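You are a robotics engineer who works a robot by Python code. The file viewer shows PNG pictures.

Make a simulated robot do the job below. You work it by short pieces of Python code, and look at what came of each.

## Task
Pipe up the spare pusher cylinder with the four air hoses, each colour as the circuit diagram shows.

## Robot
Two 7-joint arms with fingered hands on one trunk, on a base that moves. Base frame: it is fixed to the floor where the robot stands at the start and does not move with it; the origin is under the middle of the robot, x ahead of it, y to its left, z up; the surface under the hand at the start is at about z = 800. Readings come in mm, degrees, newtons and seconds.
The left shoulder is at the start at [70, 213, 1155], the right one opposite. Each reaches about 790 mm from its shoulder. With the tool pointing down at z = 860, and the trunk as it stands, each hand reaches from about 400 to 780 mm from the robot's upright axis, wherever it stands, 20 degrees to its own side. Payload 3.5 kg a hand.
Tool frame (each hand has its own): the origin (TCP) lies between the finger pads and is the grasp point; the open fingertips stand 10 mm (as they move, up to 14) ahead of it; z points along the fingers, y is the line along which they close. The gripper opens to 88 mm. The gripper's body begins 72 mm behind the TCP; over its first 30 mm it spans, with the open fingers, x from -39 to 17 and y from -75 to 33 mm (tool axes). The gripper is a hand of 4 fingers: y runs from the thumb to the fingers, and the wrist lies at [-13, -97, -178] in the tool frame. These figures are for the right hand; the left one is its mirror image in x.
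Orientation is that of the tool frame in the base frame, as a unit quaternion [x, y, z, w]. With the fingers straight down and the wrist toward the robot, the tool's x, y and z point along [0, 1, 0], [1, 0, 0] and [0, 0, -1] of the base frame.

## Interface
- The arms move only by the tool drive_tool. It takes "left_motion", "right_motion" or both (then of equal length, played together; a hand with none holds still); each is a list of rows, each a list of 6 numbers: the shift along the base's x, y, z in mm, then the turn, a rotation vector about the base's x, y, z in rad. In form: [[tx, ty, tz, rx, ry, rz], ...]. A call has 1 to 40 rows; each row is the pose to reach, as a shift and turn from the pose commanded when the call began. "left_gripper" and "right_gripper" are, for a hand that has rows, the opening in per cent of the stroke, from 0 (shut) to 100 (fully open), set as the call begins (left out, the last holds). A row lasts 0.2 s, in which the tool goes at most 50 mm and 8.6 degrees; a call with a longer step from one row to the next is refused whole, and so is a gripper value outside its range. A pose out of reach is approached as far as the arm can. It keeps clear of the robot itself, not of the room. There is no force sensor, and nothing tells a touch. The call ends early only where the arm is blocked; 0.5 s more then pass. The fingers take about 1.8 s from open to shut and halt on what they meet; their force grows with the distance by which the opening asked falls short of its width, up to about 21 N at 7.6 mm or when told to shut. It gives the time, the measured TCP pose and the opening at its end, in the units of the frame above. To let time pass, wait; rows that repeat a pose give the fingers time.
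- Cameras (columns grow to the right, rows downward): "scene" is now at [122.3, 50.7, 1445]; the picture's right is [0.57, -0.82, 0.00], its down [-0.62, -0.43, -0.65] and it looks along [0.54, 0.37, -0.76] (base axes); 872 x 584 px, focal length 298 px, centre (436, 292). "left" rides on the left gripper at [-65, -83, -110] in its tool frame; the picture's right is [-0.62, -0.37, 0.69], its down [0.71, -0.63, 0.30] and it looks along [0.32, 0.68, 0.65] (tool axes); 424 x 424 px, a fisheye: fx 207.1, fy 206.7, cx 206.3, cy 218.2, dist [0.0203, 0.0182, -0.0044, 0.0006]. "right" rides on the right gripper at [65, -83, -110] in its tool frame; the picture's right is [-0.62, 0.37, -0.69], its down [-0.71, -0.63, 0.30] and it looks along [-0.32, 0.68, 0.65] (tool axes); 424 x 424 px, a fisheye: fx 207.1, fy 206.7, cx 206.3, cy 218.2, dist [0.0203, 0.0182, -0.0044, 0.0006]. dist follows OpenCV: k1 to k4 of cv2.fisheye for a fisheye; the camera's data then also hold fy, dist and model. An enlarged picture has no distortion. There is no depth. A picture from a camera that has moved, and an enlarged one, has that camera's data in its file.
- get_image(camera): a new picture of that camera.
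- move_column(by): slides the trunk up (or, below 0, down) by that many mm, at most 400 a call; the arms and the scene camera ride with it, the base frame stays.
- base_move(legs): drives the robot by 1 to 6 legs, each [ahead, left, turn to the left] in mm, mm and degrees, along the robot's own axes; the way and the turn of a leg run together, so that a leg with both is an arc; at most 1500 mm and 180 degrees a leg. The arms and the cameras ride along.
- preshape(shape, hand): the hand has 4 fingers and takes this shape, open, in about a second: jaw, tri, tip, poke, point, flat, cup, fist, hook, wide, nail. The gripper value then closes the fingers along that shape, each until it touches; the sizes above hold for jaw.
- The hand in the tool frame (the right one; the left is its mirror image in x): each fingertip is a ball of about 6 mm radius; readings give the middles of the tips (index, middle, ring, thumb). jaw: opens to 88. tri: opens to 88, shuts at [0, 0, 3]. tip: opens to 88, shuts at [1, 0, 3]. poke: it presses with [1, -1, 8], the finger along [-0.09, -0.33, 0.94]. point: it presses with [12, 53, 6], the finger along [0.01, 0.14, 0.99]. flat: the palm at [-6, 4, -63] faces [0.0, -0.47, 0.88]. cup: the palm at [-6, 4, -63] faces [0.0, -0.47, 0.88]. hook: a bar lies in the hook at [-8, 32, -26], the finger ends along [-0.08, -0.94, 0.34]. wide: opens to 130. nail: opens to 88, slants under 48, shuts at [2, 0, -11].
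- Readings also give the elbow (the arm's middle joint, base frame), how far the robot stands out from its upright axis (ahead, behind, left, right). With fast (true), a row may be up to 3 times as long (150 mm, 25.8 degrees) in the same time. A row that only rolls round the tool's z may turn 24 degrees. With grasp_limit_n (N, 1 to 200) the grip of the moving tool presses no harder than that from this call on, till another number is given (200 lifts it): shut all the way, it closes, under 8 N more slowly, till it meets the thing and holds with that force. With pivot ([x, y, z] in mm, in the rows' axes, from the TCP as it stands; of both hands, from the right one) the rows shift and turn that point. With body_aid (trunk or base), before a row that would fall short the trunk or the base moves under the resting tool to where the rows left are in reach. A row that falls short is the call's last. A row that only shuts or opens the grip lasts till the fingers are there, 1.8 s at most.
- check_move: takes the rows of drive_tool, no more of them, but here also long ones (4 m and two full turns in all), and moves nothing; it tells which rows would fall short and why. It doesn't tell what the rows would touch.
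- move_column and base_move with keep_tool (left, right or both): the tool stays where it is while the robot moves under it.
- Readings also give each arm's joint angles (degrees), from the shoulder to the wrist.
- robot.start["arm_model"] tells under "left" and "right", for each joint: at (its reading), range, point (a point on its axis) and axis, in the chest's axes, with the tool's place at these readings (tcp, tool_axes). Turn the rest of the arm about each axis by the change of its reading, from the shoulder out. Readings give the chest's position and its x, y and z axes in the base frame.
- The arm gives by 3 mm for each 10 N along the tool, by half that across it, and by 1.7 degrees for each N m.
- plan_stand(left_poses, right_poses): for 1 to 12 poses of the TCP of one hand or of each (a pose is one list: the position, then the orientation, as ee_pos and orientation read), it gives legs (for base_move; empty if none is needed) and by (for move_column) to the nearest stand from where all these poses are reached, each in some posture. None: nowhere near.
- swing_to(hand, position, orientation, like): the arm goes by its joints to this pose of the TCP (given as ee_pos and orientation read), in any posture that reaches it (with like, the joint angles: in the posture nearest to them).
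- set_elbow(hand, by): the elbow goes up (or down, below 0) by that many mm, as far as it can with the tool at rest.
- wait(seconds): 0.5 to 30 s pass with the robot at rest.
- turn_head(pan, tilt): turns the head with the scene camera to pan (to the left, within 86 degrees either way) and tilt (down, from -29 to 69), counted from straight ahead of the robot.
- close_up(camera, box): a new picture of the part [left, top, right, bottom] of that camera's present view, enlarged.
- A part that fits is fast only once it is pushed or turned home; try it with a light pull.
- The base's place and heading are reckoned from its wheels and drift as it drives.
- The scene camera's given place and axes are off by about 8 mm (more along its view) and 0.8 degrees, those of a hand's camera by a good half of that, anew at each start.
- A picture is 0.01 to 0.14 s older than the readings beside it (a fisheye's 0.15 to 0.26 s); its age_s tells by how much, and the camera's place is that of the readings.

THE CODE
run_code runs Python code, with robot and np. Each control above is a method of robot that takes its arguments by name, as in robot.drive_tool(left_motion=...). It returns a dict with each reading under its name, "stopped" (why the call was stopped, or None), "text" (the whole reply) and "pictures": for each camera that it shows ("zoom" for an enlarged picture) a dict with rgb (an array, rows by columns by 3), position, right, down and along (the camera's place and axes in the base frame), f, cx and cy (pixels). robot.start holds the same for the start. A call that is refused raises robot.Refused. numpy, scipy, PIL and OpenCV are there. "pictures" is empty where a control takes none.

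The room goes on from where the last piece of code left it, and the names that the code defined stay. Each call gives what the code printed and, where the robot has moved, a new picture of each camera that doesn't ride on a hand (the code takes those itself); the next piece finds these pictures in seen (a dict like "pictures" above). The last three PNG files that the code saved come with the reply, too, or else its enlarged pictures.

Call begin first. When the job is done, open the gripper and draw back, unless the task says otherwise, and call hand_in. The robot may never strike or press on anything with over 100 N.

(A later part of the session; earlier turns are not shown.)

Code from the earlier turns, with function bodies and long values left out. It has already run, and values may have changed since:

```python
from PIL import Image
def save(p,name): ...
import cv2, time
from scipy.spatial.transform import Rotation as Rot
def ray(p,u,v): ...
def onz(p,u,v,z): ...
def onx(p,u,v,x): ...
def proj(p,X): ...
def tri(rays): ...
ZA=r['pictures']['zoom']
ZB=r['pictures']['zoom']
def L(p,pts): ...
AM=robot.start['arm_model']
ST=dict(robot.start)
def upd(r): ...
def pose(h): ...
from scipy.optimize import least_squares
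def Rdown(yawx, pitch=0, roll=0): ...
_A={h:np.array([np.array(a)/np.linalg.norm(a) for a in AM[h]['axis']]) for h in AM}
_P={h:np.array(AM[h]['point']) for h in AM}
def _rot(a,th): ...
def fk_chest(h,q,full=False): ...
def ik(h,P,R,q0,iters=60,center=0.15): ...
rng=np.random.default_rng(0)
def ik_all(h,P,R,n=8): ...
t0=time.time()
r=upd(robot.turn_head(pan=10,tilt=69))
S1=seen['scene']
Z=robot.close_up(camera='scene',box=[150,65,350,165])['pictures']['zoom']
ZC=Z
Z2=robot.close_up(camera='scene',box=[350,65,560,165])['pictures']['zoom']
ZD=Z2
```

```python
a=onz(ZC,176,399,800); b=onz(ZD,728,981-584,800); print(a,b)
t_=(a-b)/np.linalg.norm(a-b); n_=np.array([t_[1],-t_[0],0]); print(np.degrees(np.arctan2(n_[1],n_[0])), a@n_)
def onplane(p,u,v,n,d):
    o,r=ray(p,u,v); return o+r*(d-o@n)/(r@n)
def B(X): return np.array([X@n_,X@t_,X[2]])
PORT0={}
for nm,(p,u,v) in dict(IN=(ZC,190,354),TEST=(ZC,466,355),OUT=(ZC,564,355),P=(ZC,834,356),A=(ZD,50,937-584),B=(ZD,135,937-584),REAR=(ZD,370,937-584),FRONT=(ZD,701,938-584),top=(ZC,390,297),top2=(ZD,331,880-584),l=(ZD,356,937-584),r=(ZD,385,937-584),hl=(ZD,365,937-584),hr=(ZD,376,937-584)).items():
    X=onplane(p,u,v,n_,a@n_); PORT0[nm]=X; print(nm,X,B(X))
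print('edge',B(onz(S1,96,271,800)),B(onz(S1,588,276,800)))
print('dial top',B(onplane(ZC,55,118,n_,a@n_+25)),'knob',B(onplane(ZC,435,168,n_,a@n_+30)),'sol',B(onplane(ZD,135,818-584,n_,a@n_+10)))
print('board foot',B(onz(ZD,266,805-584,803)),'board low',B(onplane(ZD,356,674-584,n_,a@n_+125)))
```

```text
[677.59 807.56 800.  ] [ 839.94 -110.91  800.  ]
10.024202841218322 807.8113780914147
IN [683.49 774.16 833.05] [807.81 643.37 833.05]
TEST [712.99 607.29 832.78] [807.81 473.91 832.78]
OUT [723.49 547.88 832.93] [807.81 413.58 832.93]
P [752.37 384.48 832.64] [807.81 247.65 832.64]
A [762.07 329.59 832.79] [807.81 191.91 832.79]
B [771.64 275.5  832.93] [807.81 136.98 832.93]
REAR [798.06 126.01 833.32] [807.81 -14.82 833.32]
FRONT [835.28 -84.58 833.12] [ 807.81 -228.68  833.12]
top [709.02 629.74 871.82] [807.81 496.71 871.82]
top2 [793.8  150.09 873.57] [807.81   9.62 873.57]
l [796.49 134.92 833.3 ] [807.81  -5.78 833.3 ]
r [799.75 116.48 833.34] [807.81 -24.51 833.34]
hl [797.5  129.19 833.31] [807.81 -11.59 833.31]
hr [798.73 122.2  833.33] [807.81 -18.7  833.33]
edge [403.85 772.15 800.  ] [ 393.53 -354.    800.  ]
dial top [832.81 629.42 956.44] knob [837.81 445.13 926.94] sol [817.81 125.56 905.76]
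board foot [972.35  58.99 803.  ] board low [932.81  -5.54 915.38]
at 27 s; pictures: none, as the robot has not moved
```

```python
def Rz(a): return Rot.from_euler('z',a,degrees=True).as_matrix()
t0=time.time()
q0=None
for roll in(0,-20):
  print('roll',roll, (Rdown(0,0,roll)@np.array([-13,-97,-178])))
  for dz in(-320,-200):
    for psi in(-30,-15,0,15,30):
        row=[]
        for lat in(-550,-450,-350,-250,-150,-50):
            P=Rz(-psi)@np.array([660,lat,dz]); R=Rz(-psi)@Rdown(0,0,roll)
            o=ik_all('right',P,R,4)
            row.append('%4.0f'%o[0][0] if o else '  --')
        print(dz,psi,row)
print(time.time()-t0)
```

```text
roll 0 [-13.  97. 178.]
-320 -30 ['  --', '  --', '  --', '  --', '  --', '  --']
-320 -15 ['  --', '  --', '  --', '  --', '  --', '  --']
-320 0 ['  --', '  --', '  --', '  --', '  --', '  --']
-320 15 ['  --', '  41', '  37', '  24', '  13', '  --']
-320 30 ['  26', '  54', '  51', '  30', '  33', '  21']
-200 -30 ['  --', '  --', '  --', '  --', '  --', '  --']
-200 -15 ['  --', '  --', '  --', '  --', '  --', '  --']
-200 0 ['  --', '  --', '  18', '   8', '  --', '  --']
-200 15 ['  21', '  45', '  34', '  22', '   9', '   7']
-200 30 ['  39', '  49', '  44', '  38', '  30', '  16']
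roll -20 [-13.   152.03 134.09]
-320 -30 ['  --', '  --', '  --', '  --', '  --', '  --']
-320 -15 ['  --', '  --', '  --', '  --', '  --', '  --']
-320 0 ['  --', '  --', '  --', '  --', '  --', '  --']
-320 15 ['  --', '  34', '  23', '  11', '  10', '  --']
-320 30 ['  38', '  51', '  40', '  16', '  20', '  11']
-200 -30 ['  --', '  --', '  --', '  --', '  --', '  --']
-200 -15 ['  --', '  --', '  --', '  --', '  --', '  --']
-200 0 ['  --', '  20', '  13', '  --', '  --', '  --']
-200 15 ['  --', '  34', '  22', '  10', '   5', '  --']
-200 30 ['  54', '  42', '  34', '  27', '  15', '  --']
8.44654107093811
at 27 s; pictures: none, as the robot has not moved
```

```python
t0=time.time()
for dz in(-320,-230):
    for psi in(30,45,60):
        row=[]
        for lat in(-600,-500,-400,-300,-200,-100,0):
            P=Rz(-psi)@np.array([680,lat,dz]); R=Rz(-psi)@Rdown(0,0,0)
            o=ik_all('right',P,R,4)
            row.append('%4.0f'%o[0][0] if o else '  --')
            if lat==-300 and o: ex=(o[0][1],(Rz(psi)@o[0][2][3]))
        print(dz,psi,row,ex)
for n,(p,pts) in {'b2':(ZA,[(262,115)]),'b1':(ZA,[(238,195)]),'y2':(ZA,[(265,370)]),'y1':(ZA,[(195,445)]),'g2':(ZB,[(356,404)]),'g1':(ZB,[(280,459)]),'r2':(ZB,[(535,114)]),'r1':(ZB,[(460,143)])}.items(): print(n,B(onz(p,*pts[0],807)))
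```

```text
-320 30 ['  --', '  30', '  52', '  47', '  36', '  27', '  17'] (array([104.92,  24.28, -18.41,  63.4 ,  32.42, -37.15,  71.26]), array([ 459.08, -132.92,   41.98]))
-320 45 ['  --', '  36', '  59', '  59', '  45', '  42', '  35'] (array([110.79,  36.61, -39.37,  75.97,  13.66, -30.72,  81.45]), array([489.75, -84.05,  59.32]))
-320 60 ['  --', '  22', '  53', '  64', '  46', '  29', '  41'] (array([100.77,  48.33, -64.01,  77.04, -20.02, -24.65,  99.12]), array([513.94, -15.19,  20.44]))
-230 30 ['  --', '  42', '  46', '  39', '  23', '  24', '  14'] (array([116.98,  16.48, -34.03,  72.47,  19.7 , -43.92,  75.8 ]), array([ 439.99, -108.93,  105.2 ]))
-230 45 ['  --', '  47', '  59', '  45', '  44', '  36', '  31'] (array([103.15,  22.15, -77.09,  79.36, -37.94, -31.69, 107.65]), array([478.98, -19.36,  53.66]))
-230 60 ['  --', '  16', '  38', '  50', '  35', '  42', '  45'] (array([119.69,  43.24, -77.34,  83.52, -16.68, -30.52,  88.66]), array([499.51, -10.42,  91.27]))
b2 [592.07 128.79 807.  ]
b1 [553.79 124.43 807.  ]
y2 [489.22  90.59 807.  ]
y1 [452.38 102.51 807.  ]
g2 [528.41 502.01 807.  ]
g1 [491.12 512.15 807.  ]
r2 [714.07 534.83 807.  ]
r1 [682.08 555.32 807.  ]
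at 27 s; pictures: none, as the robot has not moved
```

```python
r=upd(robot.turn_head(pan=86,tilt=35)); a=robot.get_image(camera='scene')['pictures']['scene']; SL=a; save(a,'z0.png')
r=upd(robot.turn_head(pan=-86,tilt=35)); a=robot.get_image(camera='scene')['pictures']['scene']; SR=a; save(a,'z1.png')
r=upd(robot.turn_head(pan=60,tilt=20))
```

```text
at 35 s; pictures: scene, z0.png, z1.png
```

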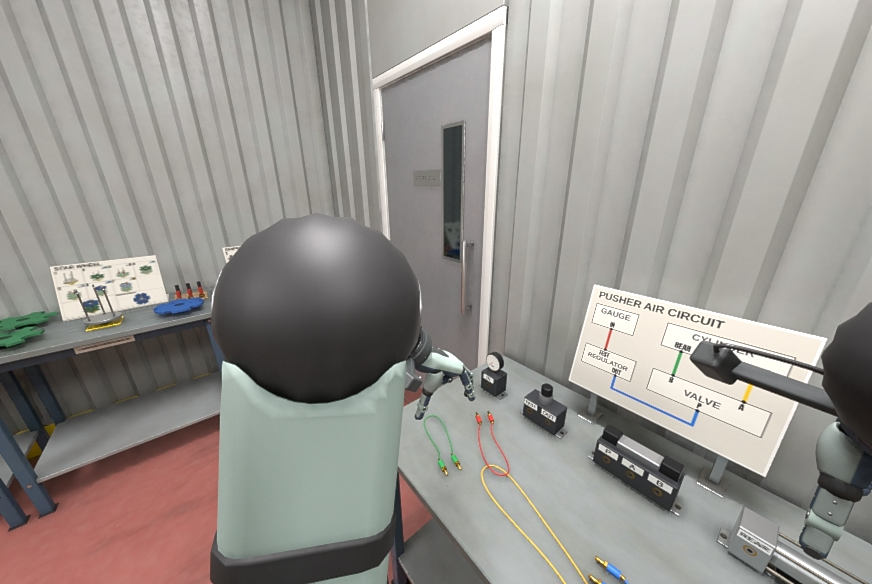

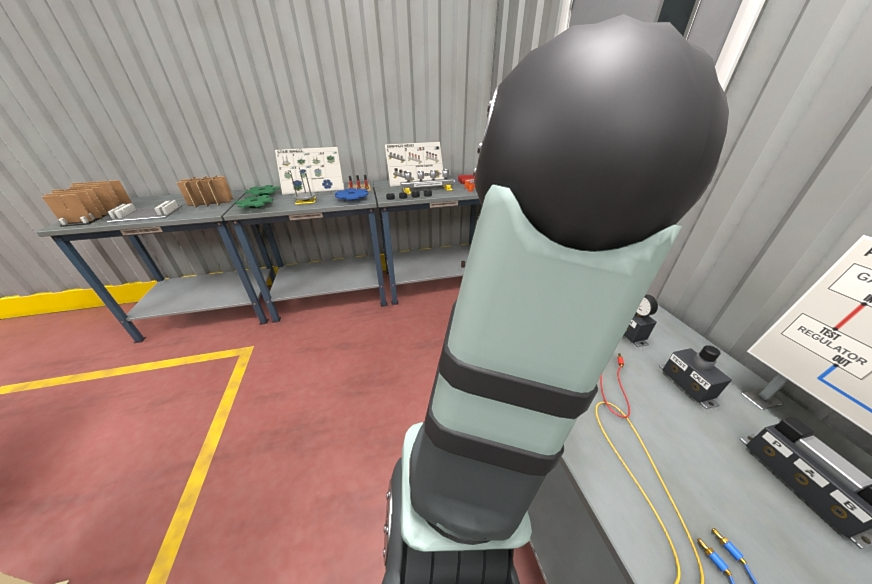

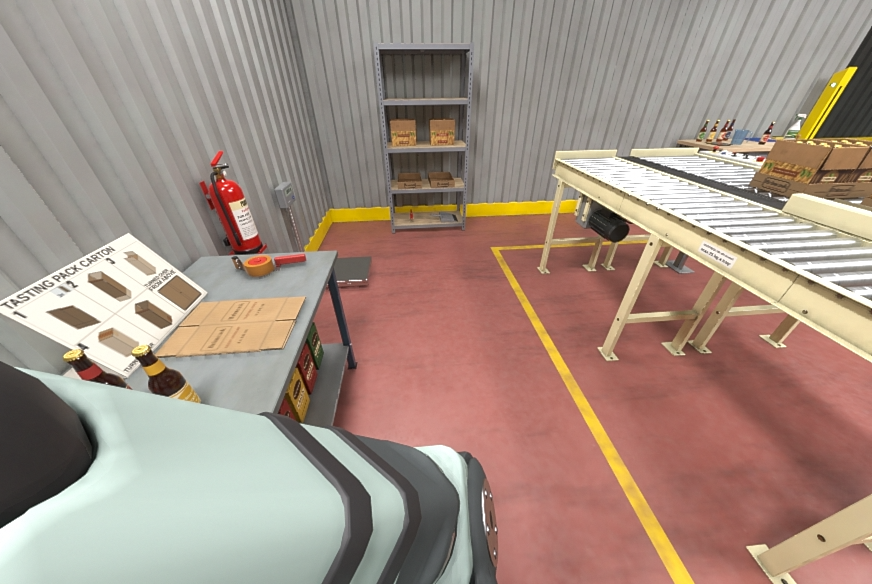

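```python
def W(n,t,z): return n*n_+t*t_+np.array([0,0,z])
A0=np.degrees(np.arctan2(n_[1],n_[0]))
def base_now():
    x,y,hd=ST['robot x, y, heading']; return B(np.array([x,y,0.]))[:2],hd-A0
def base_shift(n,t):
    x,y,hd=ST['robot x, y, heading']; d=Rz(-hd)@(W(n,t,0)-np.array([x,y,0]))
    return upd(robot.base_move(legs=[[float(d[0]),float(d[1]),0]]))
def base_turn(psi):
    x,y,hd=ST['robot x, y, heading']
    return upd(robot.base_move(legs=[[0,0,float(A0+psi-hd)]]))
base_shift(40,680); print(base_now())
base_turn(45); print(base_now())
r=upd(robot.turn_head(pan=-60,tilt=60)); print(r['text'])
```

```text
(array([ 42.67, 692.95]), np.float64(-10.224202841218322))
(array([ 40.8 , 693.28]), np.float64(45.37579715878168))
time_s: 44.4
left_ee_pos: [-268.6, 1219.9, 1147.9]
left_orientation: [0.295, 0.955, -0.002, 0.0]
left_opening: 86.2
left_shape: tri
left_fingertips: [[-6.9, 48.9, 2.3], [6.6, 49.8, 3.3], [21.5, -6.6, -46.2], [-0.1, -50.3, 1.1]]
left_joint angles: [169.7, 0.7, -75.3, 117.2, -55.7, -31.0, -31.9]
left_elbow: [-205.4, 935.1, 1445.6]
right_ee_pos: [106.2, 1119.3, 1260.0]
right_orientation: [0.296, 0.955, -0.001, 0.001]
right_opening: 82.3
right_shape: tri
right_fingertips: [[6.6, 47.8, 3.3], [-7.2, 49.1, 2.7], [-20.8, -6.0, -46.8], [-0.4, -51.1, 1.2]]
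right_joint angles: [163.5, -16.6, 55.1, 67.4, 59.2, -49.2, -3.3]
right_elbow: [97.7, 765.6, 1414.3]
trunk travel left (down, up): [-718.0, 122.0]
robot x, y, heading: [-80.5, 689.8, 55.3]
stands out: [523.0, 265.0, 518.0, 277.0]
chest position: [-81.0, 693.2, 1154.3]
chest axes: [[0.5658, 0.8245, -0.0019], [-0.8245, 0.5658, -0.0016], [-0.0003, 0.0025, 1.0]]
head pan, tilt: [-59.9, 59.9]
at 44 s; pictures: scene
```

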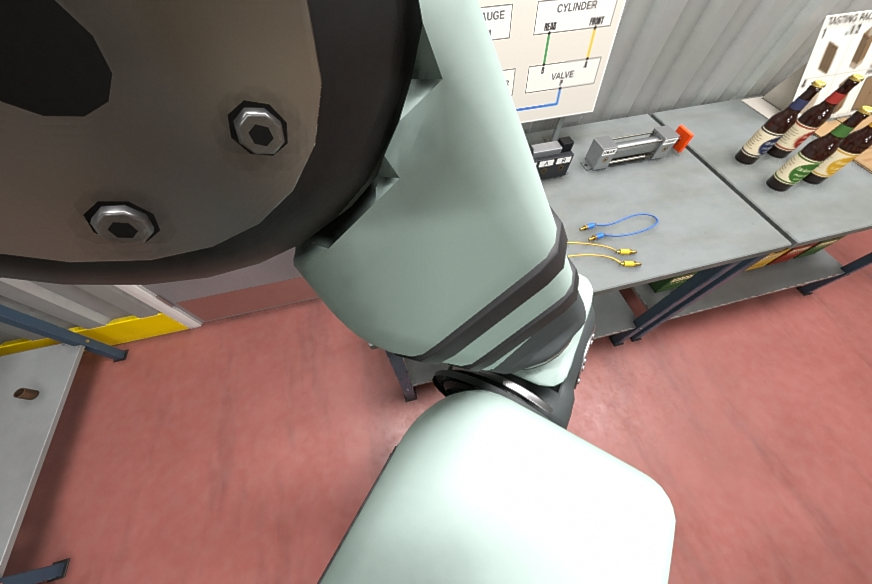

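```python
def chest(): return np.array(ST['chest position'],float),np.array(ST['chest axes'],float).T
def segdist(p0,p1,a,b):
    s=np.linspace(0,1,40)[:,None]; X=a+(b-a)*s; d=p1-p0; u=np.clip((X-p0)@d/(d@d),0,1)[:,None]
    return np.linalg.norm(X-(p0+u*d),axis=1).min()
def postures(h,P,R,cam=None,look=None,n=25,off=np.zeros(3),show=True):
    c,C=chest(); c=c+off; rg=np.array(AM[h]['range']); out=[]
    for k in range(n):
        q0=rg[:,0]+(rg[:,1]-rg[:,0])*rng.uniform(.1,.9,7)
        q,err,mg,pts=ik(h,C.T@(P-c),C.T@R,q0,40,center=0 if k%4 else .15)
        if err<2 and mg>5:
            pw=pts@C.T+c
            vis=None
            if cam is not None:
                vis=[round(segdist(cam+off,look,pw[i],pw[j])) for i,j in((1,3),(3,4),(4,6))]
            out.append((mg,q,B(pw[3]),vis))
    out.sort(key=lambda t:t[2][2])
    if show:
        for o in out: print('%3.0f'%o[0],o[1].round(),o[2].round(),o[3])
    return out
cam=seen['scene']['position']; print(B(cam))
off=70*n_
print('pick'); _=postures('right',W(714,535,810),Rdown(66),cam,W(714,535,810),off=off,n=14)
for nm in('IN','TEST','P'):
    print(nm); _=postures('right',PORT0[nm]-17*n_,Rdown(A0),cam,PORT0[nm],off=off,n=14)
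```

```text
[ 146.55  715.31 1430.5 ]
pick
 16 [  -7.   18. -131.  115.   48.   94.  -98.] [382. 507. 880.] [114, 59, 35]
 12 [ 62. -11. -93. 114. -58.  36.  87.] [ 475.  799. 1015.] [88, 81, 38]
  8 [ 72.  91.  85. 112.  76.  45.  13.] [ 538.  404. 1144.] [108, 98, 38]
  8 [ 65.  91.  91. 112.  76.  45.  13.] [ 539.  404. 1145.] [108, 98, 38]
  8 [ 64.  91.  93. 112.  76.  45.  13.] [ 539.  404. 1145.] [108, 98, 38]
  9 [ 24.  91. 132. 112.  75.  44.  13.] [ 540.  405. 1148.] [108, 98, 38]
 25 [145.  68.  -9. 115.  55.  35.  24.] [ 567.  462. 1225.] [92, 91, 38]
 27 [114.  17. -38. 117.   1.  25.  54.] [ 569.  710. 1246.] [6, 80, 38]
 27 [122.  28. -30. 117.  14.  25.  47.] [ 579.  653. 1268.] [30, 81, 38]
 27 [123.  29. -29. 117.  15.  25.  46.] [ 580.  646. 1270.] [33, 81, 38]
 27 [125.  31. -28. 117.  18.  26.  45.] [ 581.  633. 1272.] [38, 82, 38]
IN
 28 [101.   5. -44.  72. -13. -50. 122.] [ 548.  769. 1192.] [17, 111, 91]
 40 [106.  17. -15.  69.  36. -48.  90.] [ 571.  728. 1206.] [13, 106, 91]
 35 [106.  12. -25.  71.  20. -50. 100.] [ 562.  744. 1208.] [3, 109, 91]
 36 [106.  13. -23.  71.  24. -49.  98.] [ 564.  740. 1208.] [6, 108, 91]
TEST
 37 [ 87.  15. -74.  74. -47. -26. 129.] [ 579.  721. 1131.] [60, 131, 79]
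 41 [ 98.  18. -58.  79. -22. -33. 112.] [ 584.  709. 1179.] [41, 131, 79]
 54 [112.  31. -30.  79.  24. -33.  83.] [ 595.  647. 1223.] [4, 131, 79]
 54 [113.  34. -26.  78.  30. -32.  79.] [ 597.  636. 1225.] [3, 131, 79]
P
 21 [  -8.   60. -126.   49.   38.   85.  -70.] [ 502.  408. 1024.] [88, 31, 73]
 33 [ 77.  53. -74.  42. -51. -21. 124.] [ 597.  525. 1110.] [58, 87, 73]
 14 [ 52.  79. 118.  19.  70.  29. -18.] [ 566.  448. 1114.] [1, 27, 73]
 14 [ 65.  77.  90.  18.  70.  15. -11.] [ 572.  458. 1115.] [9, 31, 73]
 18 [86. 77. 45. 28. 66. -4.  6.] [ 573.  457. 1127.] [6, 40, 73]
 49 [ 88.  53. -63.  51. -32. -29. 105.] [ 601.  533. 1136.] [54, 98, 73]
 49 [ 88.  53. -63.  51. -32. -29. 105.] [ 601.  533. 1136.] [54, 98, 73]
 25 [100.  75.  18.  36.  59. -14.  17.] [ 575.  458. 1142.] [5, 52, 73]
 53 [100.  55. -51.  55.  -7. -33.  83.] [ 599.  523. 1162.] [42, 101, 73]
 47 [112.  67. -23.  49.  36. -28.  44.] [ 585.  480. 1170.] [15, 79, 73]
 52 [108.  60. -39.  54.  14. -33.  64.] [ 593.  504. 1174.] [29, 93, 73]
at 44 s; pictures: none, as the robot has not moved
```

```python
S=seen['scene']
print('leg',B(onz(S,410,399,0)),B(onz(S,617,344,0)),'corner',B(onz(S,793,245,800)))
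CMD={}
def quat(R): return Rot.from_matrix(R).as_quat().tolist()
def sync(h=None):
    for k in([h] if h else('left','right')): CMD[k]=pose(k)
def best(h,P,R,q0=None):
    c,C=chest()
    if q0 is not None:
        q,err,mg,pts=ik(h,C.T@(P-c),C.T@R,q0,50); return q,err,mg
    o=ik_all(h,C.T@(P-c),C.T@R,10)
    return (o[0][1],0,o[0][0]) if o else (None,99,0)
def swing(h,P,R,like=None):
    kw={} if like is None else dict(like=[float(x) for x in like])
    r=upd(robot.swing_to(hand=h,position=[float(x) for x in P],orientation=quat(R),**kw))
    CMD[h]=(np.array(P,float),R.copy()); rep(h); return r
def rep(h):
    P,R=pose(h); e=cv2.Rodrigues(R@CMD[h][1].T)[0].ravel()
    print(h,'at',B(P).round(1),'err',B(P-CMD[h][0]).round(1),np.degrees(e).round(1),'open',ST[h+'_opening'],'q',np.round(ST[h+'_joint angles']))
def goto(h,P=None,R=None,step=25,ang=6,grip=None,hold=1,quiet=False,**kw):
    P0,R0=CMD[h]; P=P0 if P is None else np.array(P,float); R=R0 if R is None else R
    d=P-P0; w=cv2.Rodrigues(R@R0.T)[0].ravel()
    N=max(1,int(np.ceil(max(np.linalg.norm(d)/step,np.degrees(np.linalg.norm(w))/ang))))
    rows=[[float(x) for x in np.r_[d*k/N,w*k/N]] for k in range(1,N+1)]; rows+=[rows[-1]]*hold
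    assert len(rows)<=40,len(rows)
    a={h+'_motion':rows}
    if grip is not None: a[h+'_gripper']=grip
    r=upd(robot.drive_tool(**a,**kw))
    if r.get('stopped'): print(r['text']); sync(h)
    else: CMD[h]=(P.copy(),R.copy())
    if not quiet: rep(h)
    return r
def move(h,dn=0,dt=0,dz=0,**kw): return goto(h,CMD[h][0]+W(dn,dt,dz),**kw)
def img(c): return robot.get_image(camera=c)['pictures'][c]
base_shift(110,693); print(base_now()); sync()
P=W(560,480,1030);R=Rdown(66)
q,e,m=best('right',P,R,[122,28,-30,110,14,25,47]);print(q,e,m)
swing('right',P,R,q)
p=img('right'); Image.fromarray(cv2.resize(p['rgb'],(848,848),interpolation=cv2.INTER_CUBIC)).save('z0.png')
```

```text
leg [428.83 762.49   0.  ] [ 429.86 -303.84   -0.  ] corner [ 404.22 -347.93  800.  ]
(array([110.31, 693.59]), np.float64(45.57579715878168))
[ 133.49   -9.26 -107.8   144.    -51.16    2.39    2.48] 153.00596660463387 0.0
Traceback (most recent call last):
  File "code15", line 38, in <module>
    swing('right',P,R,q)
    ~~~~~^^^^^^^^^^^^^^^
  File "code15", line 15, in swing
    r=upd(robot.swing_to(hand=h,position=[float(x) for x in P],orientation=quat(R),**kw))
          ~~~~~~~~~~~~~~^^^^^^^^^^^^^^^^^^^^^^^^^^^^^^^^^^^^^^^^^^^^^^^^^^^^^^^^^^^^^^^^
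Refused: it found no way there; nothing moved
at 46 s; pictures: scene
```

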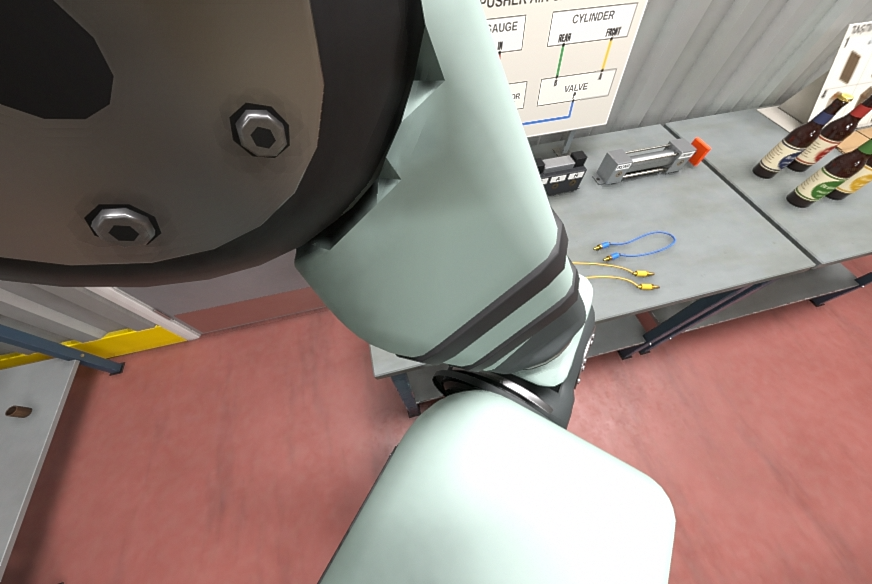

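```python
P=W(690,490,1020);R=Rdown(66)
q,e,m=best('right',P,R,[122,28,-30,110,14,25,47]);print(q,e,m)
P0,R0=CMD['right']; print(B(P0))
w=cv2.Rodrigues(R@R0.T)[0].ravel(); mid=W(660,800,1150)
rows=[[float(x) for x in np.r_[mid-P0,w*.5]],[float(x) for x in np.r_[P-P0,w]]]
print(robot.check_move(right_motion=rows)['text'])
```

```text
[134.37  -1.74 -81.14 130.02 -33.41   2.84  30.69] 3.410605131648481e-13 13.982782816713637
[ 368.95 1085.35 1260.2 ]
right hand would fall short: row 2 (row 2: joint 1, 5 at its end (1 is at the shoulder); short by 266.0 mm and 31.0 degrees; another posture of the arm reaches the last pose; with body_aid the robot looks for a place from which the rows are in reach)
right fingertips at the last pose, as now bent (base frame): [[641.0, 589.0, 1016.0], [636.0, 576.0, 1016.0], [580.0, 586.0, 1066.0], [547.0, 623.0, 1018.0]]
at 46 s; pictures: scene
```

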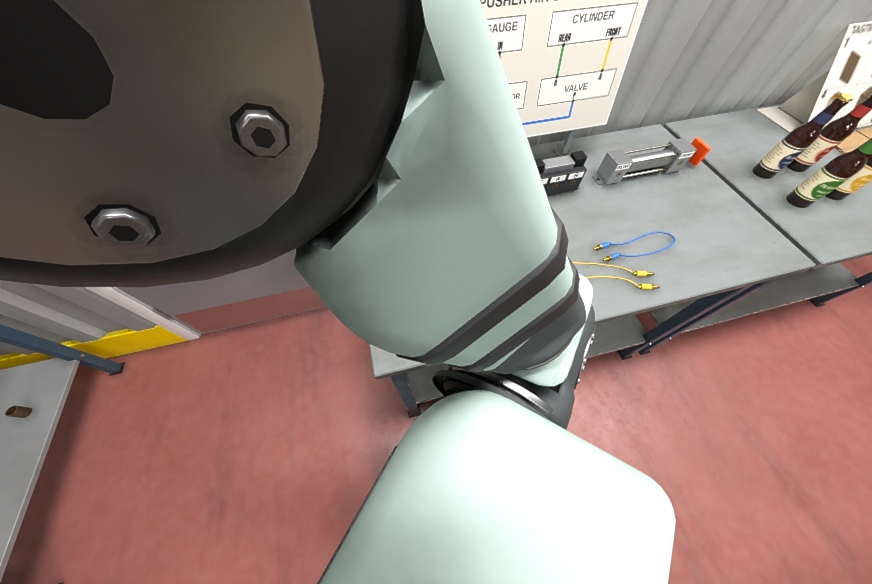

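```python
def fkw(h,q):
    c,C=chest(); p,Rt,pts,axs=fk_chest(h,q,True); return C@p+c,C@Rt,pts@C.T+c
def jpath(h,qa,qb,n=6):
    for s in np.linspace(0,1,n):
        q=np.array(qa)*(1-s)+np.array(qb)*s; p,Rt,pts=fkw(h,q)
        cm=p+Rt@np.array([65 if h=='right' else -65,-83,-110])
        print('%.1f'%s,'tcp',B(p).round(),'cam',B(cm).round(),'wrist',B(pts[6]).round(),'elbow',B(pts[3]).round(),'z',B(Rt[:,2]))
P=W(690,490,1000);R=Rdown(50)
_=postures('right',P,R,n=14)
q,e,m=best('right',P,R,[135,28,-30,110,14,5,47]);print(q,e,m)
jpath('right',ST['right_joint angles'],q)
```

```text
8 [  89.   -1. -112.  125.  -76.    6.   62.] [ 535.  792. 1161.] None
 17 [107.  -6. -96. 127. -53.   1.  58.] [ 511.  798. 1243.] None
 16 [129.  -4. -76. 128. -26.  -2.  52.] [ 483.  760. 1334.] None
 16 [142.   1. -63. 128.  -7.  -3.  48.] [ 468.  710. 1380.] None
[138.5   -0.88 -66.68 128.34 -12.25  -2.95  49.62] 1.530555893832145e-13 15.65519952541706
0.0 tcp [ 368. 1082. 1261.] cam [ 263. 1068. 1371.] wrist [ 332. 1027. 1394.] elbow [ 302.  737. 1415.] z [-0.  0. -1.]
0.2 tcp [ 539. 1049. 1196.] cam [ 425. 1071. 1294.] wrist [ 477. 1014. 1327.] elbow [ 342.  744. 1410.] z [ 0.1  -0.06 -0.99]
0.4 tcp [ 675.  945. 1120.] cam [ 570. 1003. 1214.] wrist [ 604.  936. 1251.] elbow [ 381.  745. 1402.] z [ 0.09 -0.14 -0.99]
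0.6 tcp [ 747.  792. 1051.] cam [ 668.  880. 1147.] wrist [ 681.  806. 1184.] elbow [ 417.  741. 1391.] z [ 0.01 -0.17 -0.99]
0.8 tcp [ 745.  627. 1008.] cam [ 705.  733. 1110.] wrist [ 690.  657. 1143.] elbow [ 447.  734. 1380.] z [-0.06 -0.11 -0.99]
1.0 tcp [ 690.  490. 1000.] cam [ 686.  595. 1110.] wrist [ 639.  531. 1134.] elbow [ 472.  726. 1368.] z [ 0. -0. -1.]
at 46 s; pictures: none, as the robot has not moved
```

```python
qm=0.5*np.array(ST['right_joint angles'])+0.5*q
pm,Rm,_=fkw('right',qm)
swing('right',pm,Rm,qm)
swing('right',P,R,q)
def big(p,name,s=2): Image.fromarray(cv2.resize(p['rgb'],None,fx=s,fy=s,interpolation=cv2.INTER_CUBIC)).save(name)
p=img('right'); big(p,'z0.png')
```

```text
right at [ 720.4  871.4 1084.6] err [ 0.4 -1.3  1. ] [-0.   0.2  0.3] open 82.3 q [152.  -8.  -6.  99.  24. -25.  23.]
right at [689.3 489.5 999.8] err [-0.7 -0.5 -0.2] [-0.   0.1  0.1] open 82.3 q [140.  -0. -66. 128. -11.  -3.  49.]
at 51 s; pictures: scene, z0.png
```

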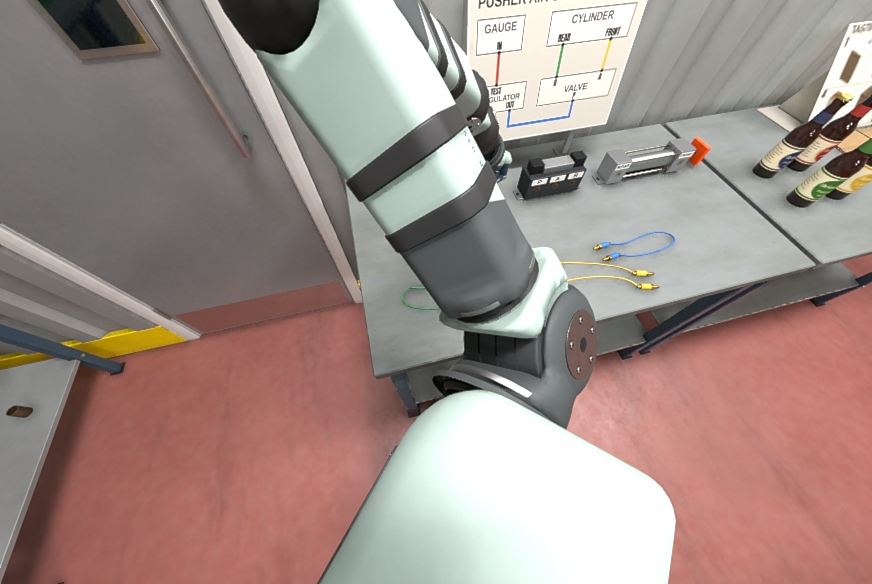

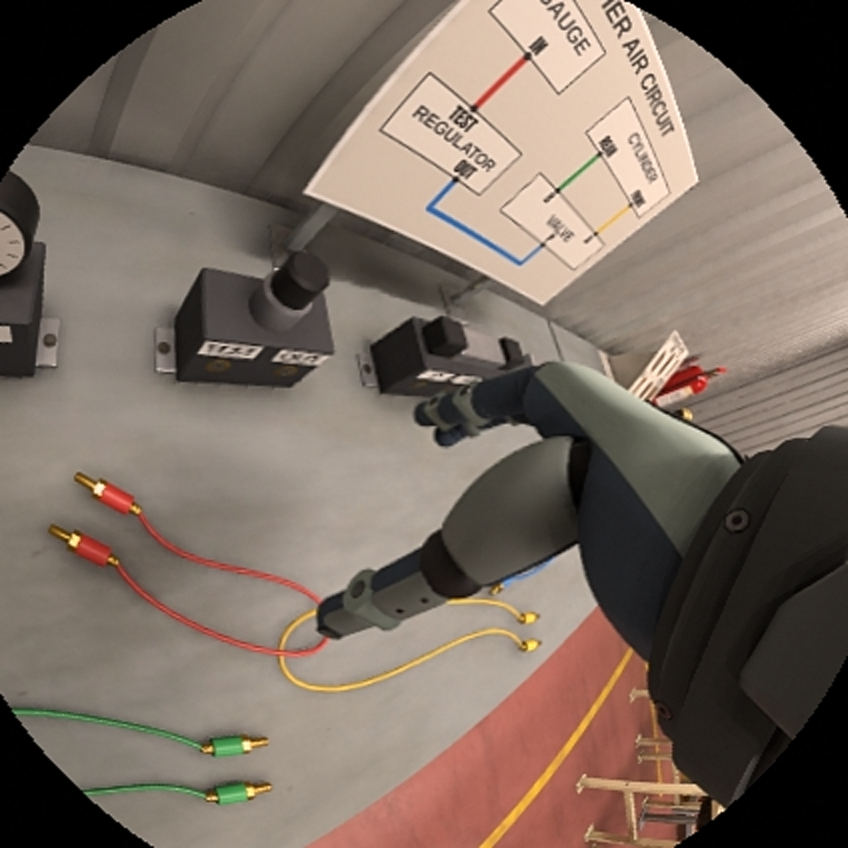

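```python
MOUNT={'right':np.zeros(6),'left':np.zeros(6),'scene':np.zeros(6)}  # correction in camera axes: shift mm, rotvec
def corr(p,c,m=None):
    m=MOUNT[c] if m is None else m
    p=dict(p); p.setdefault('raw',(np.array(p['position']),np.c_[p['right'],p['down'],p['along']]))
    o,A=p['raw']; U,_,Vt=np.linalg.svd(A); A=U@Vt
    A2=A@cv2.Rodrigues(np.array(m[3:],float))[0]
    p['position']=o+A@m[:3]; p['right'],p['down'],p['along']=A2.T; p['cam']=c
    return p
def img(c): return corr(robot.get_image(camera=c)['pictures'][c],c)
def zoomat(c,X,half=None,full=None):
    full=img(c) if full is None else full
    u,v=proj(full,X); H,Wd=full['rgb'].shape[:2]
    hw=(Wd/12 if half is None else max(Wd/14,half/np.linalg.norm(X-full['position'])*full['f'])); hh=hw*H/Wd
    if not(0<u<Wd and 0<v<H): return None
    u=np.clip(u,hw,Wd-hw); v=np.clip(v,hh,H-hh)
    return corr(robot.close_up(camera=c,box=[float(u-hw),float(v-hh),float(u+hw),float(v+hh)])['pictures']['zoom'],c)
def projN(p,X):
    X=X-p['position']; c0=X@p['right'];c1=X@p['down'];c2=X@p['along']
    if p.get('dist') is not None and np.any(p.get('dist',0)):
        r=np.hypot(c0,c1)+1e-9; th=np.arctan2(r,c2); k=p['dist']; td=th*(1+k[0]*th**2+k[1]*th**4+k[2]*th**6+k[3]*th**8)
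        return p['cx']+p['f']*td*c0/r,p['cy']+p.get('fy',p['f'])*td*c1/r
    return p['cx']+p['f']*c0/c2,p['cy']+p.get('fy',p['f'])*c1/c2
def rect(p,X,e1,e2,half=25,s=10,half2=None):
    half2=half2 or half
    a=(np.arange(int(2*half*s))-half*s)/s; b=(np.arange(int(2*half2*s))-half2*s)/s
    G=X+a[None,:,None]*e1+b[:,None,None]*e2
    u,v=projN(p,G)
    return cv2.remap(p['rgb'],u.astype(np.float32),v.astype(np.float32),cv2.INTER_CUBIC)
Zv=np.array([0,0,1.])
def view(p,X,half=35,s=7):
    # upright virtual view centred on X
    d=X-p['position']; d/=np.linalg.norm(d); e1=np.cross(d,Zv); e1/=np.linalg.norm(e1); e2=np.cross(d,e1)
    return rect(p,X,e1,e2,half,s),e1,e2
def tile(ims,name,cols=3):
    h=max(i.shape[0] for i in ims);w=max(i.shape[1] for i in ims); rows=-(-len(ims)//cols); cols=min(cols,len(ims))
    o=np.zeros((rows*h,cols*w,3),np.uint8)
    for k,i in enumerate(ims): o[(k//cols)*h:(k//cols)*h+i.shape[0],(k%cols)*w:(k%cols)*w+i.shape[1]]=i
    Image.fromarray(o).save(name)
goto('right',W(660,500,900),Rdown(50))
f=img('right'); big(f,'z0.png')
ims=[]
for X in(PORT0['TEST'],PORT0['OUT'],W(714,535,807)):
    z=zoomat('right',X,full=f); ims.append(view(z,X,35,6)[0])
for X in(PORT0['TEST'],PORT0['OUT']):
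    z=zoomat('right',X,full=f); ims.append(rect(z,X,-t_,-Zv,30,7))
ims.append(rect(zoomat('right',W(714,535,807),40),W(714,535,807),-t_,-n_,42,5))
tile(ims,'z1.png')
```

```text
right at [660.6 500.  899. ] err [ 0.6  0.  -1. ] [-0.   0.1 -0. ] open 82.3 q [126.   6. -54. 133.  -7.  16.  60.]
at 53 s; pictures: scene, z0.png, z1.png
```

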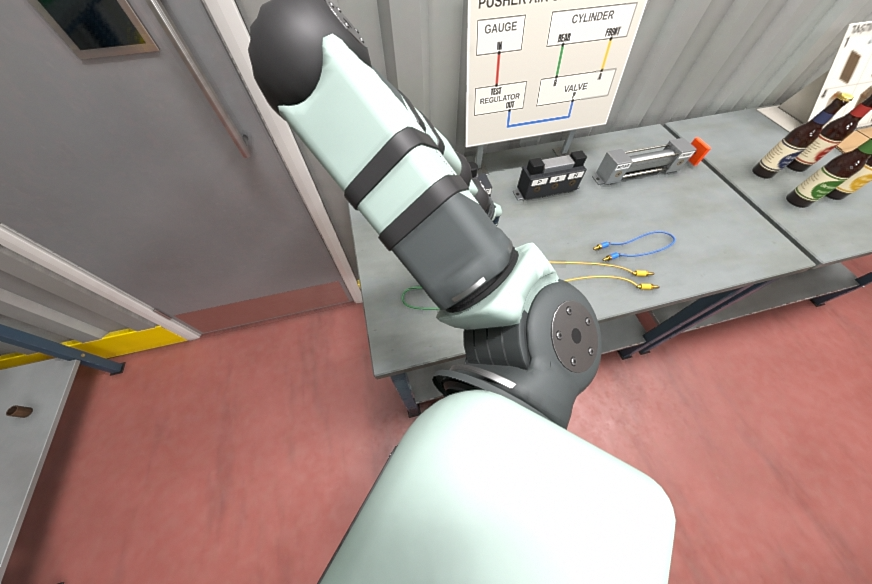

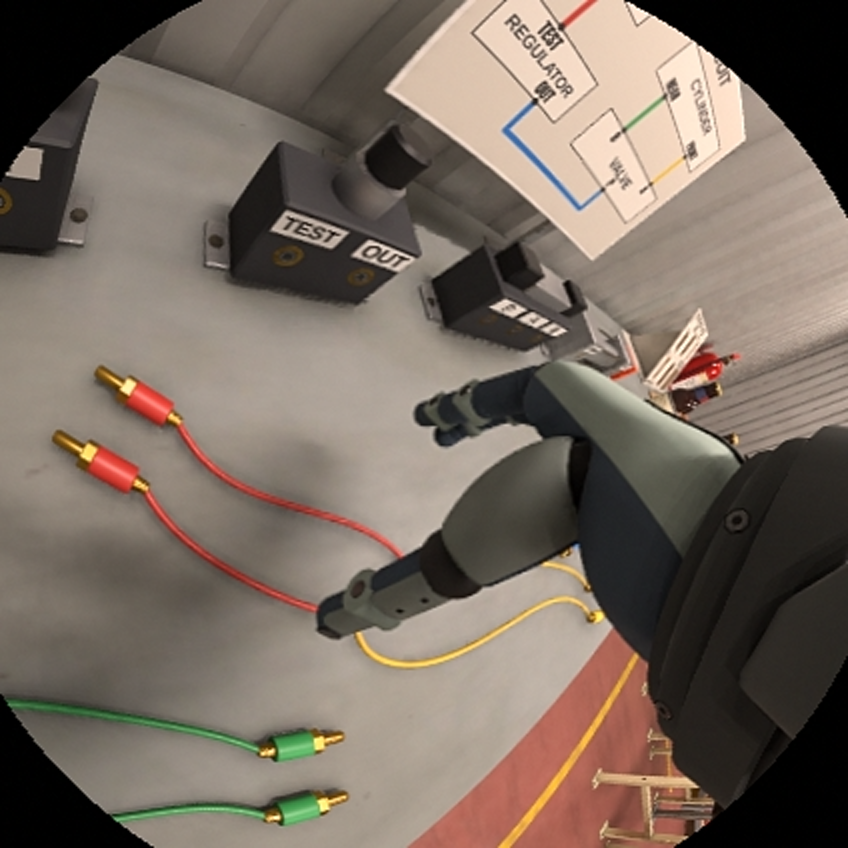

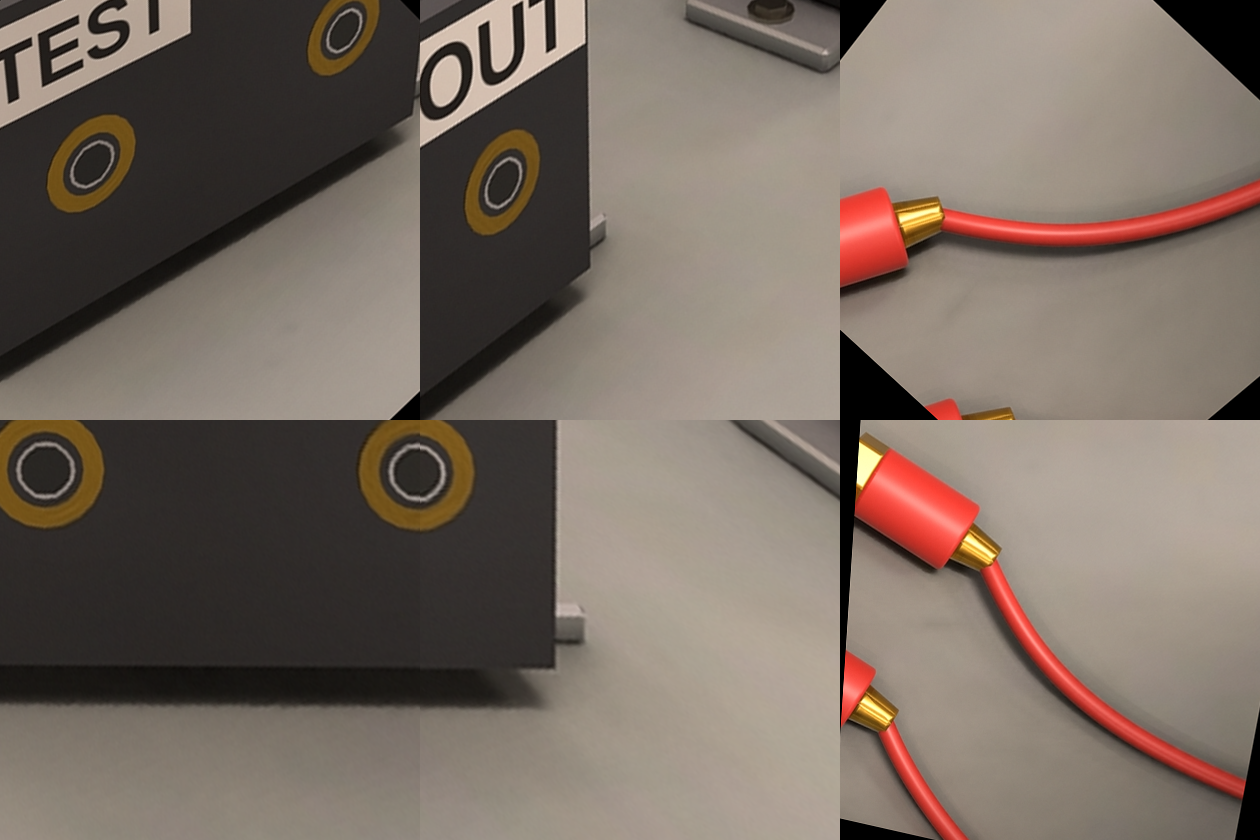

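```python
FE={}
for nm,(u,v,z) in dict(IN=(2,202,833),TEST=(287,256,833),OUT=(360,276,833),r2=(152,403,807),r1=(113,468,807),g2=(294,745,807),g1=(297,808,807)).items():
    FE[nm]=onz(f,u/2-.25,v/2-.25,z); print(nm,B(FE[nm]))
def blobs(mask,minA):
    n,lab,st,cen=cv2.connectedComponentsWithStats(mask.astype(np.uint8))
    return [(lab==i,st[i],cen[i]) for i in range(1,n) if st[i,4]>minA]
def ringfind(z,X,half=25,s=8,dbg=None):
    im=rect(z,X,-t_,-Zv,half,s); hsv=cv2.cvtColor(cv2.GaussianBlur(im,(0,0),1),cv2.COLOR_RGB2HSV).astype(int)
    m=(hsv[...,0]>10)&(hsv[...,0]<32)&(hsv[...,1]>110)&(hsv[...,2]>35)
    bestc=None
    for mk,st,c in blobs(m,25*s*s):
        cs,_=cv2.findContours(mk.astype(np.uint8),cv2.RETR_EXTERNAL,cv2.CHAIN_APPROX_NONE); cn=max(cs,key=len)
        hull=cv2.convexHull(cn)[:,0].astype(float)
        if len(hull)<8: continue
        (cx,cy),(a,b),_=cv2.fitEllipse(cn); A=cv2.contourArea(cn)/(np.pi*a*b/4)
        if 13<a/s<21 and 13<b/s<21 and A>0.95 and min(st[0],st[1])>0:
            dd=np.hypot(cx-half*s,cy-half*s)
            if bestc is None or dd<bestc[0]: bestc=(dd,cx,cy,a/s,b/s)
    if dbg is not None:
        if bestc: cv2.drawMarker(im,(round(bestc[1]),round(bestc[2])),(0,255,0),0,20)
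        dbg.append(im)
    if bestc is None: return None
    return X-t_*(bestc[1]/s-half)-Zv*(bestc[2]/s-half)
HUE={'r':(2,10),'g':(68,18),'b':(108,14),'y':(26,6)}
def cmask(im,col):
    hsv=cv2.cvtColor(cv2.GaussianBlur(im,(0,0),1),cv2.COLOR_RGB2HSV).astype(int); h0,dh=HUE[col]
    return (np.abs((hsv[...,0]-h0+90)%180-90)<=dh)&(hsv[...,1]>70)&(hsv[...,2]>50)
def sleevefind(z,X,col,half=25,s=8,dbg=None):
    im,e1,e2=view(z,X,half,s); m=cmask(im,col).astype(np.uint8)
    m=cv2.morphologyEx(m,cv2.MORPH_OPEN,cv2.getStructuringElement(cv2.MORPH_ELLIPSE,(5*s+1,5*s+1)))
    bl=[b for b in blobs(m,120*s*s) if b[1][0]>0 and b[1][1]>0 and b[1][0]+b[1][2]<2*half*s and b[1][1]+b[1][3]<2*half*s]
    c=None
    if bl:
        mk=min(bl,key=lambda b:np.linalg.norm(b[2]-half*s))[0]
        hull=cv2.convexHull(np.argwhere(mk)[:,::-1].astype(np.int32)); M=cv2.moments(hull); c=np.array([M['m10'],M['m01']])/M['m00']
        if dbg is not None: cv2.polylines(im,[hull],True,(255,255,255),1); cv2.drawMarker(im,tuple(int(round(x)) for x in c),(255,255,255),0,20)
    if dbg is not None: dbg.append(im)
    return None if c is None else X+e1*(c[0]/s-half)+e2*(c[1]/s-half)
OBS=[]
def observe(c,names,dbg=None,tag=None):
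    f=img(c); got=[]
    for nm in names:
        X=FE[nm]; u,v=proj(f,X)
        if c!='scene' and (np.hypot(u-206,v-218)>205 or not(8<u<416 and 8<v<416)): continue
        z=zoomat(c,X,30,full=f)
        if z is None: continue
        d=[]
        Y=ringfind(z,X,dbg=d) if nm.isupper() else sleevefind(z,X,nm[0],dbg=d)
        if Y is not None:
            zz={k:v for k,v in z.items() if k!='rgb'}
            OBS.append(dict(c=c,nm=nm,p=zz,uv=proj(z,Y),tag=tag)); got.append(nm)
            if dbg is not None: dbg.append(cv2.resize(d[0],(160,160),interpolation=cv2.INTER_AREA))
    return got
dbg=[]
names=list(FE)
print(observe('right',names,dbg,0))
tile(dbg,'z0.png',7)
poses=[(690,450,900,15,0,0),(690,540,890,10,0,0),(700,600,900,20,-15,0),(690,560,900,80,0,0),(690,500,900,100,0,20),(700,500,900,60,20,0),(720,480,930,50,0,-20),(680,500,900,50,-20,20),(714,550,860,60,0,0)]
q=ST['right_joint angles']
for n,t,z,yw,pi,ro in poses:
    q,e,m=best('right',W(n,t,z),Rdown(yw,pi,ro),q); print(q.round(),round(e),round(m),B(W(n,t,z)+Rdown(yw,pi,ro)@np.array([65,-83,-110])).round())
```

```text
IN [830.97 649.46 833.  ]
TEST [830.48 482.38 833.  ]
OUT [830.95 421.76 833.  ]
r2 [738.88 561.1  807.  ]
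r1 [706.98 582.83 807.  ]
g2 [554.44 525.51 807.  ]
g1 [518.77 536.58 807.  ]
['TEST', 'OUT', 'r2', 'r1', 'g2', 'g1']
[126.  15. -52. 115.   4. -15.  86.] 0 29 [ 748.  538. 1010.]
[130.  15. -30. 112.  24. -26.  95.] 0 32 [ 755.  623. 1000.]
[126.  13. -22.  98.  33. -44.  76.] 0 36 [775. 698. 989.]
[136.  13. -47. 132.  -7.  26.  28.] 0 12 [ 634.  649. 1010.]
[132.  24. -69. 113. -40.  -3.  -4.] 0 31 [ 650.  565. 1032.]
[127.  22. -65. 131. -35.  37.  37.] 0 13 [ 652.  571. 1026.]
[128.  12. -36. 127.  32.  19.  73.] 0 17 [ 696.  610. 1005.]
[132.  19. -49. 109.  -1. -25.  39.] 0 35 [ 723.  602. 1005.]
[129.  19. -33. 121.  15.  16.  55.] 0 23 [692. 653. 970.]
at 53 s; pictures: z0.png
```

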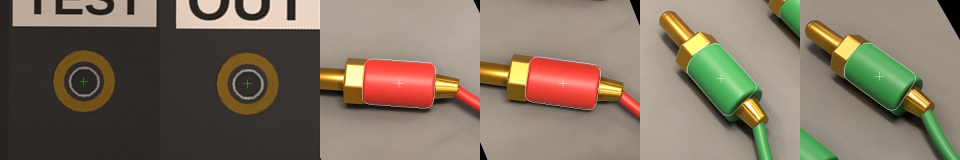

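```python
dbg=[]
for k,(n,t,z,yw,pi,ro) in enumerate(poses):
    goto('right',W(n+15,t+15,z),Rdown(yw,pi,ro),hold=3)
    print('   ',observe('right',names,dbg,k+1))
tile(dbg,'z0.png',8)
def bundle(cams,obs,prior=True):
    nms=sorted({o['nm'] for o in obs})
    def res(x):
        ms={c:x[6*i:6*i+6]*np.r_[1,1,1,.01,.01,.01] for i,c in enumerate(cams)}; Xs=dict(zip(nms,x[6*len(cams):].reshape(-1,3))); r=[]
        for o in obs:
            p=corr(o['p'],o['c'],ms.get(o['c'])); X=Xs[o['nm']]
            r+=list((proj(p,X)-o['uv'])/p['f']*((X-p['position'])@p['along']))
        for i in range(len(cams)): r+=list(x[6*i:6*i+3]/8)+list(x[6*i+3:6*i+6]/1.5)
        return np.array(r)
    x0=np.r_[np.zeros(6*len(cams)),np.concatenate([FE[k] for k in nms])]
    s=least_squares(res,x0,loss='soft_l1',f_scale=1.0)
    cov=np.linalg.inv(s.jac.T@s.jac); rms=np.sqrt(np.mean(s.fun[:-6*len(cams) or None]**2)); print('rms',rms)
    for i,c in enumerate(cams):
        MOUNT[c]=s.x[6*i:6*i+6]*np.r_[1,1,1,.01,.01,.01]; print(c,s.x[6*i:6*i+6],'sd',np.sqrt(np.diag(cov))[6*i:6*i+6]*rms)
    for k,X in zip(nms,s.x[6*len(cams):].reshape(-1,3)): FE[k]=X; print(k,B(X))
    return s
s=bundle(['right'],OBS)
rr=s.fun[:2*len(OBS)].reshape(-1,2)
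for tg in range(10): print(tg,[(o['nm'],r_.round(1).tolist()) for o,r_ in zip(OBS,rr) if o['tag']==tg])
```

```text
right at [707.4 465.1 899.7] err [ 2.4  0.1 -0.3] [-0.1 -0.1  0.1] open 82.3 q [122.  12. -53. 111.  -1. -18.  89.]
    ['r2', 'r1', 'g2', 'g1']
right at [704.1 554.2 889.9] err [-0.9 -0.8 -0.1] [-0.3 -0.   0.2] open 82.3 q [121.   4. -42. 108.   3. -30. 103.]
    ['r2', 'r1', 'g2', 'g1']
right at [713.9 614.2 900.5] err [-1.1 -0.8  0.5] [-0.  -0.1 -0.1] open 82.3 q [118.   1. -41.  95.   0. -50.  92.]
    ['r2', 'r1', 'g1']
right at [706.2 575.7 900.1] err [1.2 0.7 0.1] [-0.1 -0.1 -0.1] open 82.3 q [126.   3. -53. 129. -19.  24.  36.]
    ['IN', 'OUT', 'r2', 'r1', 'g2']
right at [705.2 515.2 899.7] err [ 0.2  0.2 -0.3] [0.  0.2 0.1] open 82.3 q [131.  24. -66. 110. -39.  -5.  -1.]
    ['IN', 'r2', 'r1', 'g2']
right at [715.7 515.5 898.8] err [ 0.7  0.5 -1.2] [-0.1 -0.   0. ] open 82.3 q [133.  23. -59. 129. -23.  35.  40.]
    ['IN', 'TEST', 'r2', 'r1']
right at [734.7 495.  930.2] err [-0.3 -0.   0.2] [-0.1 -0.1  0.1] open 82.3 q [116.  -2. -48. 124.  12.  14.  79.]
    ['TEST', 'OUT', 'r2']
right at [694.3 515.1 900.8] err [-0.7  0.1  0.8] [0.1 0.1 0.1] open 82.3 q [127.  15. -53. 105. -10. -28.  44.]
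    ['r2', 'r1', 'g2', 'g1']
right at [728.2 564.4 859.6] err [-0.8 -0.6 -0.4] [-0.1  0.2  0.2] open 82.3 q [120.   6. -43. 118.  -1.  12.  62.]
    ['IN', 'TEST', 'r2', 'r1']
rms 0.9021482217075539
right [ 1.16  3.11 -6.57 -0.53 -0.35  0.15] sd [1.41 1.5  0.94 0.55 0.48 0.46]
IN [825.29 656.37 839.46]
OUT [822.94 426.68 839.5 ]
TEST [823.23 485.69 839.49]
g1 [509.21 538.46 807.9 ]
g2 [547.12 528.38 808.59]
r1 [701.52 585.35 810.96]
r2 [734.05 564.43 810.89]
0 [('TEST', [1.9, -0.7]), ('OUT', [1.2, -1.3]), ('r2', [2.8, -1.0]), ('r1', [2.6, -1.1]), ('g2', [1.5, -0.9]), ('g1', [1.7, -0.7])]
1 [('r2', [0.6, 0.6]), ('r1', [0.7, 0.5]), ('g2', [-0.1, -0.1]), ('g1', [0.0, 0.4])]
2 [('r2', [0.1, 0.0]), ('r1', [0.2, 0.2]), ('g2', [0.8, 0.8]), ('g1', [0.9, 0.8])]
3 [('r2', [-1.9, -0.8]), ('r1', [-2.1, -0.3]), ('g1', [-0.8, 0.7])]
4 [('IN', [0.6, 0.7]), ('OUT', [-0.3, 0.2]), ('r2', [1.3, -0.2]), ('r1', [1.1, -0.3]), ('g2', [-1.4, -1.1])]
5 [('IN', [-0.3, 0.1]), ('r2', [-0.3, 1.1]), ('r1', [-0.6, 1.2]), ('g2', [-0.5, 1.0])]
6 [('IN', [0.0, -0.2]), ('TEST', [-0.3, 0.3]), ('r2', [-0.5, 0.0]), ('r1', [-0.8, 0.1])]
7 [('TEST', [-0.3, 0.8]), ('OUT', [-0.5, 0.7]), ('r2', [-0.9, 1.2])]
8 [('r2', [-0.9, 0.3]), ('r1', [-0.7, 0.6]), ('g2', [-0.5, -0.4]), ('g1', [0.0, -0.7])]
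9 [('IN', [-0.5, -0.4]), ('TEST', [-0.2, -0.4]), ('r2', [0.6, -0.9]), ('r1', [-0.3, -1.0])]
at 72 s; pictures: scene, z0.png
```

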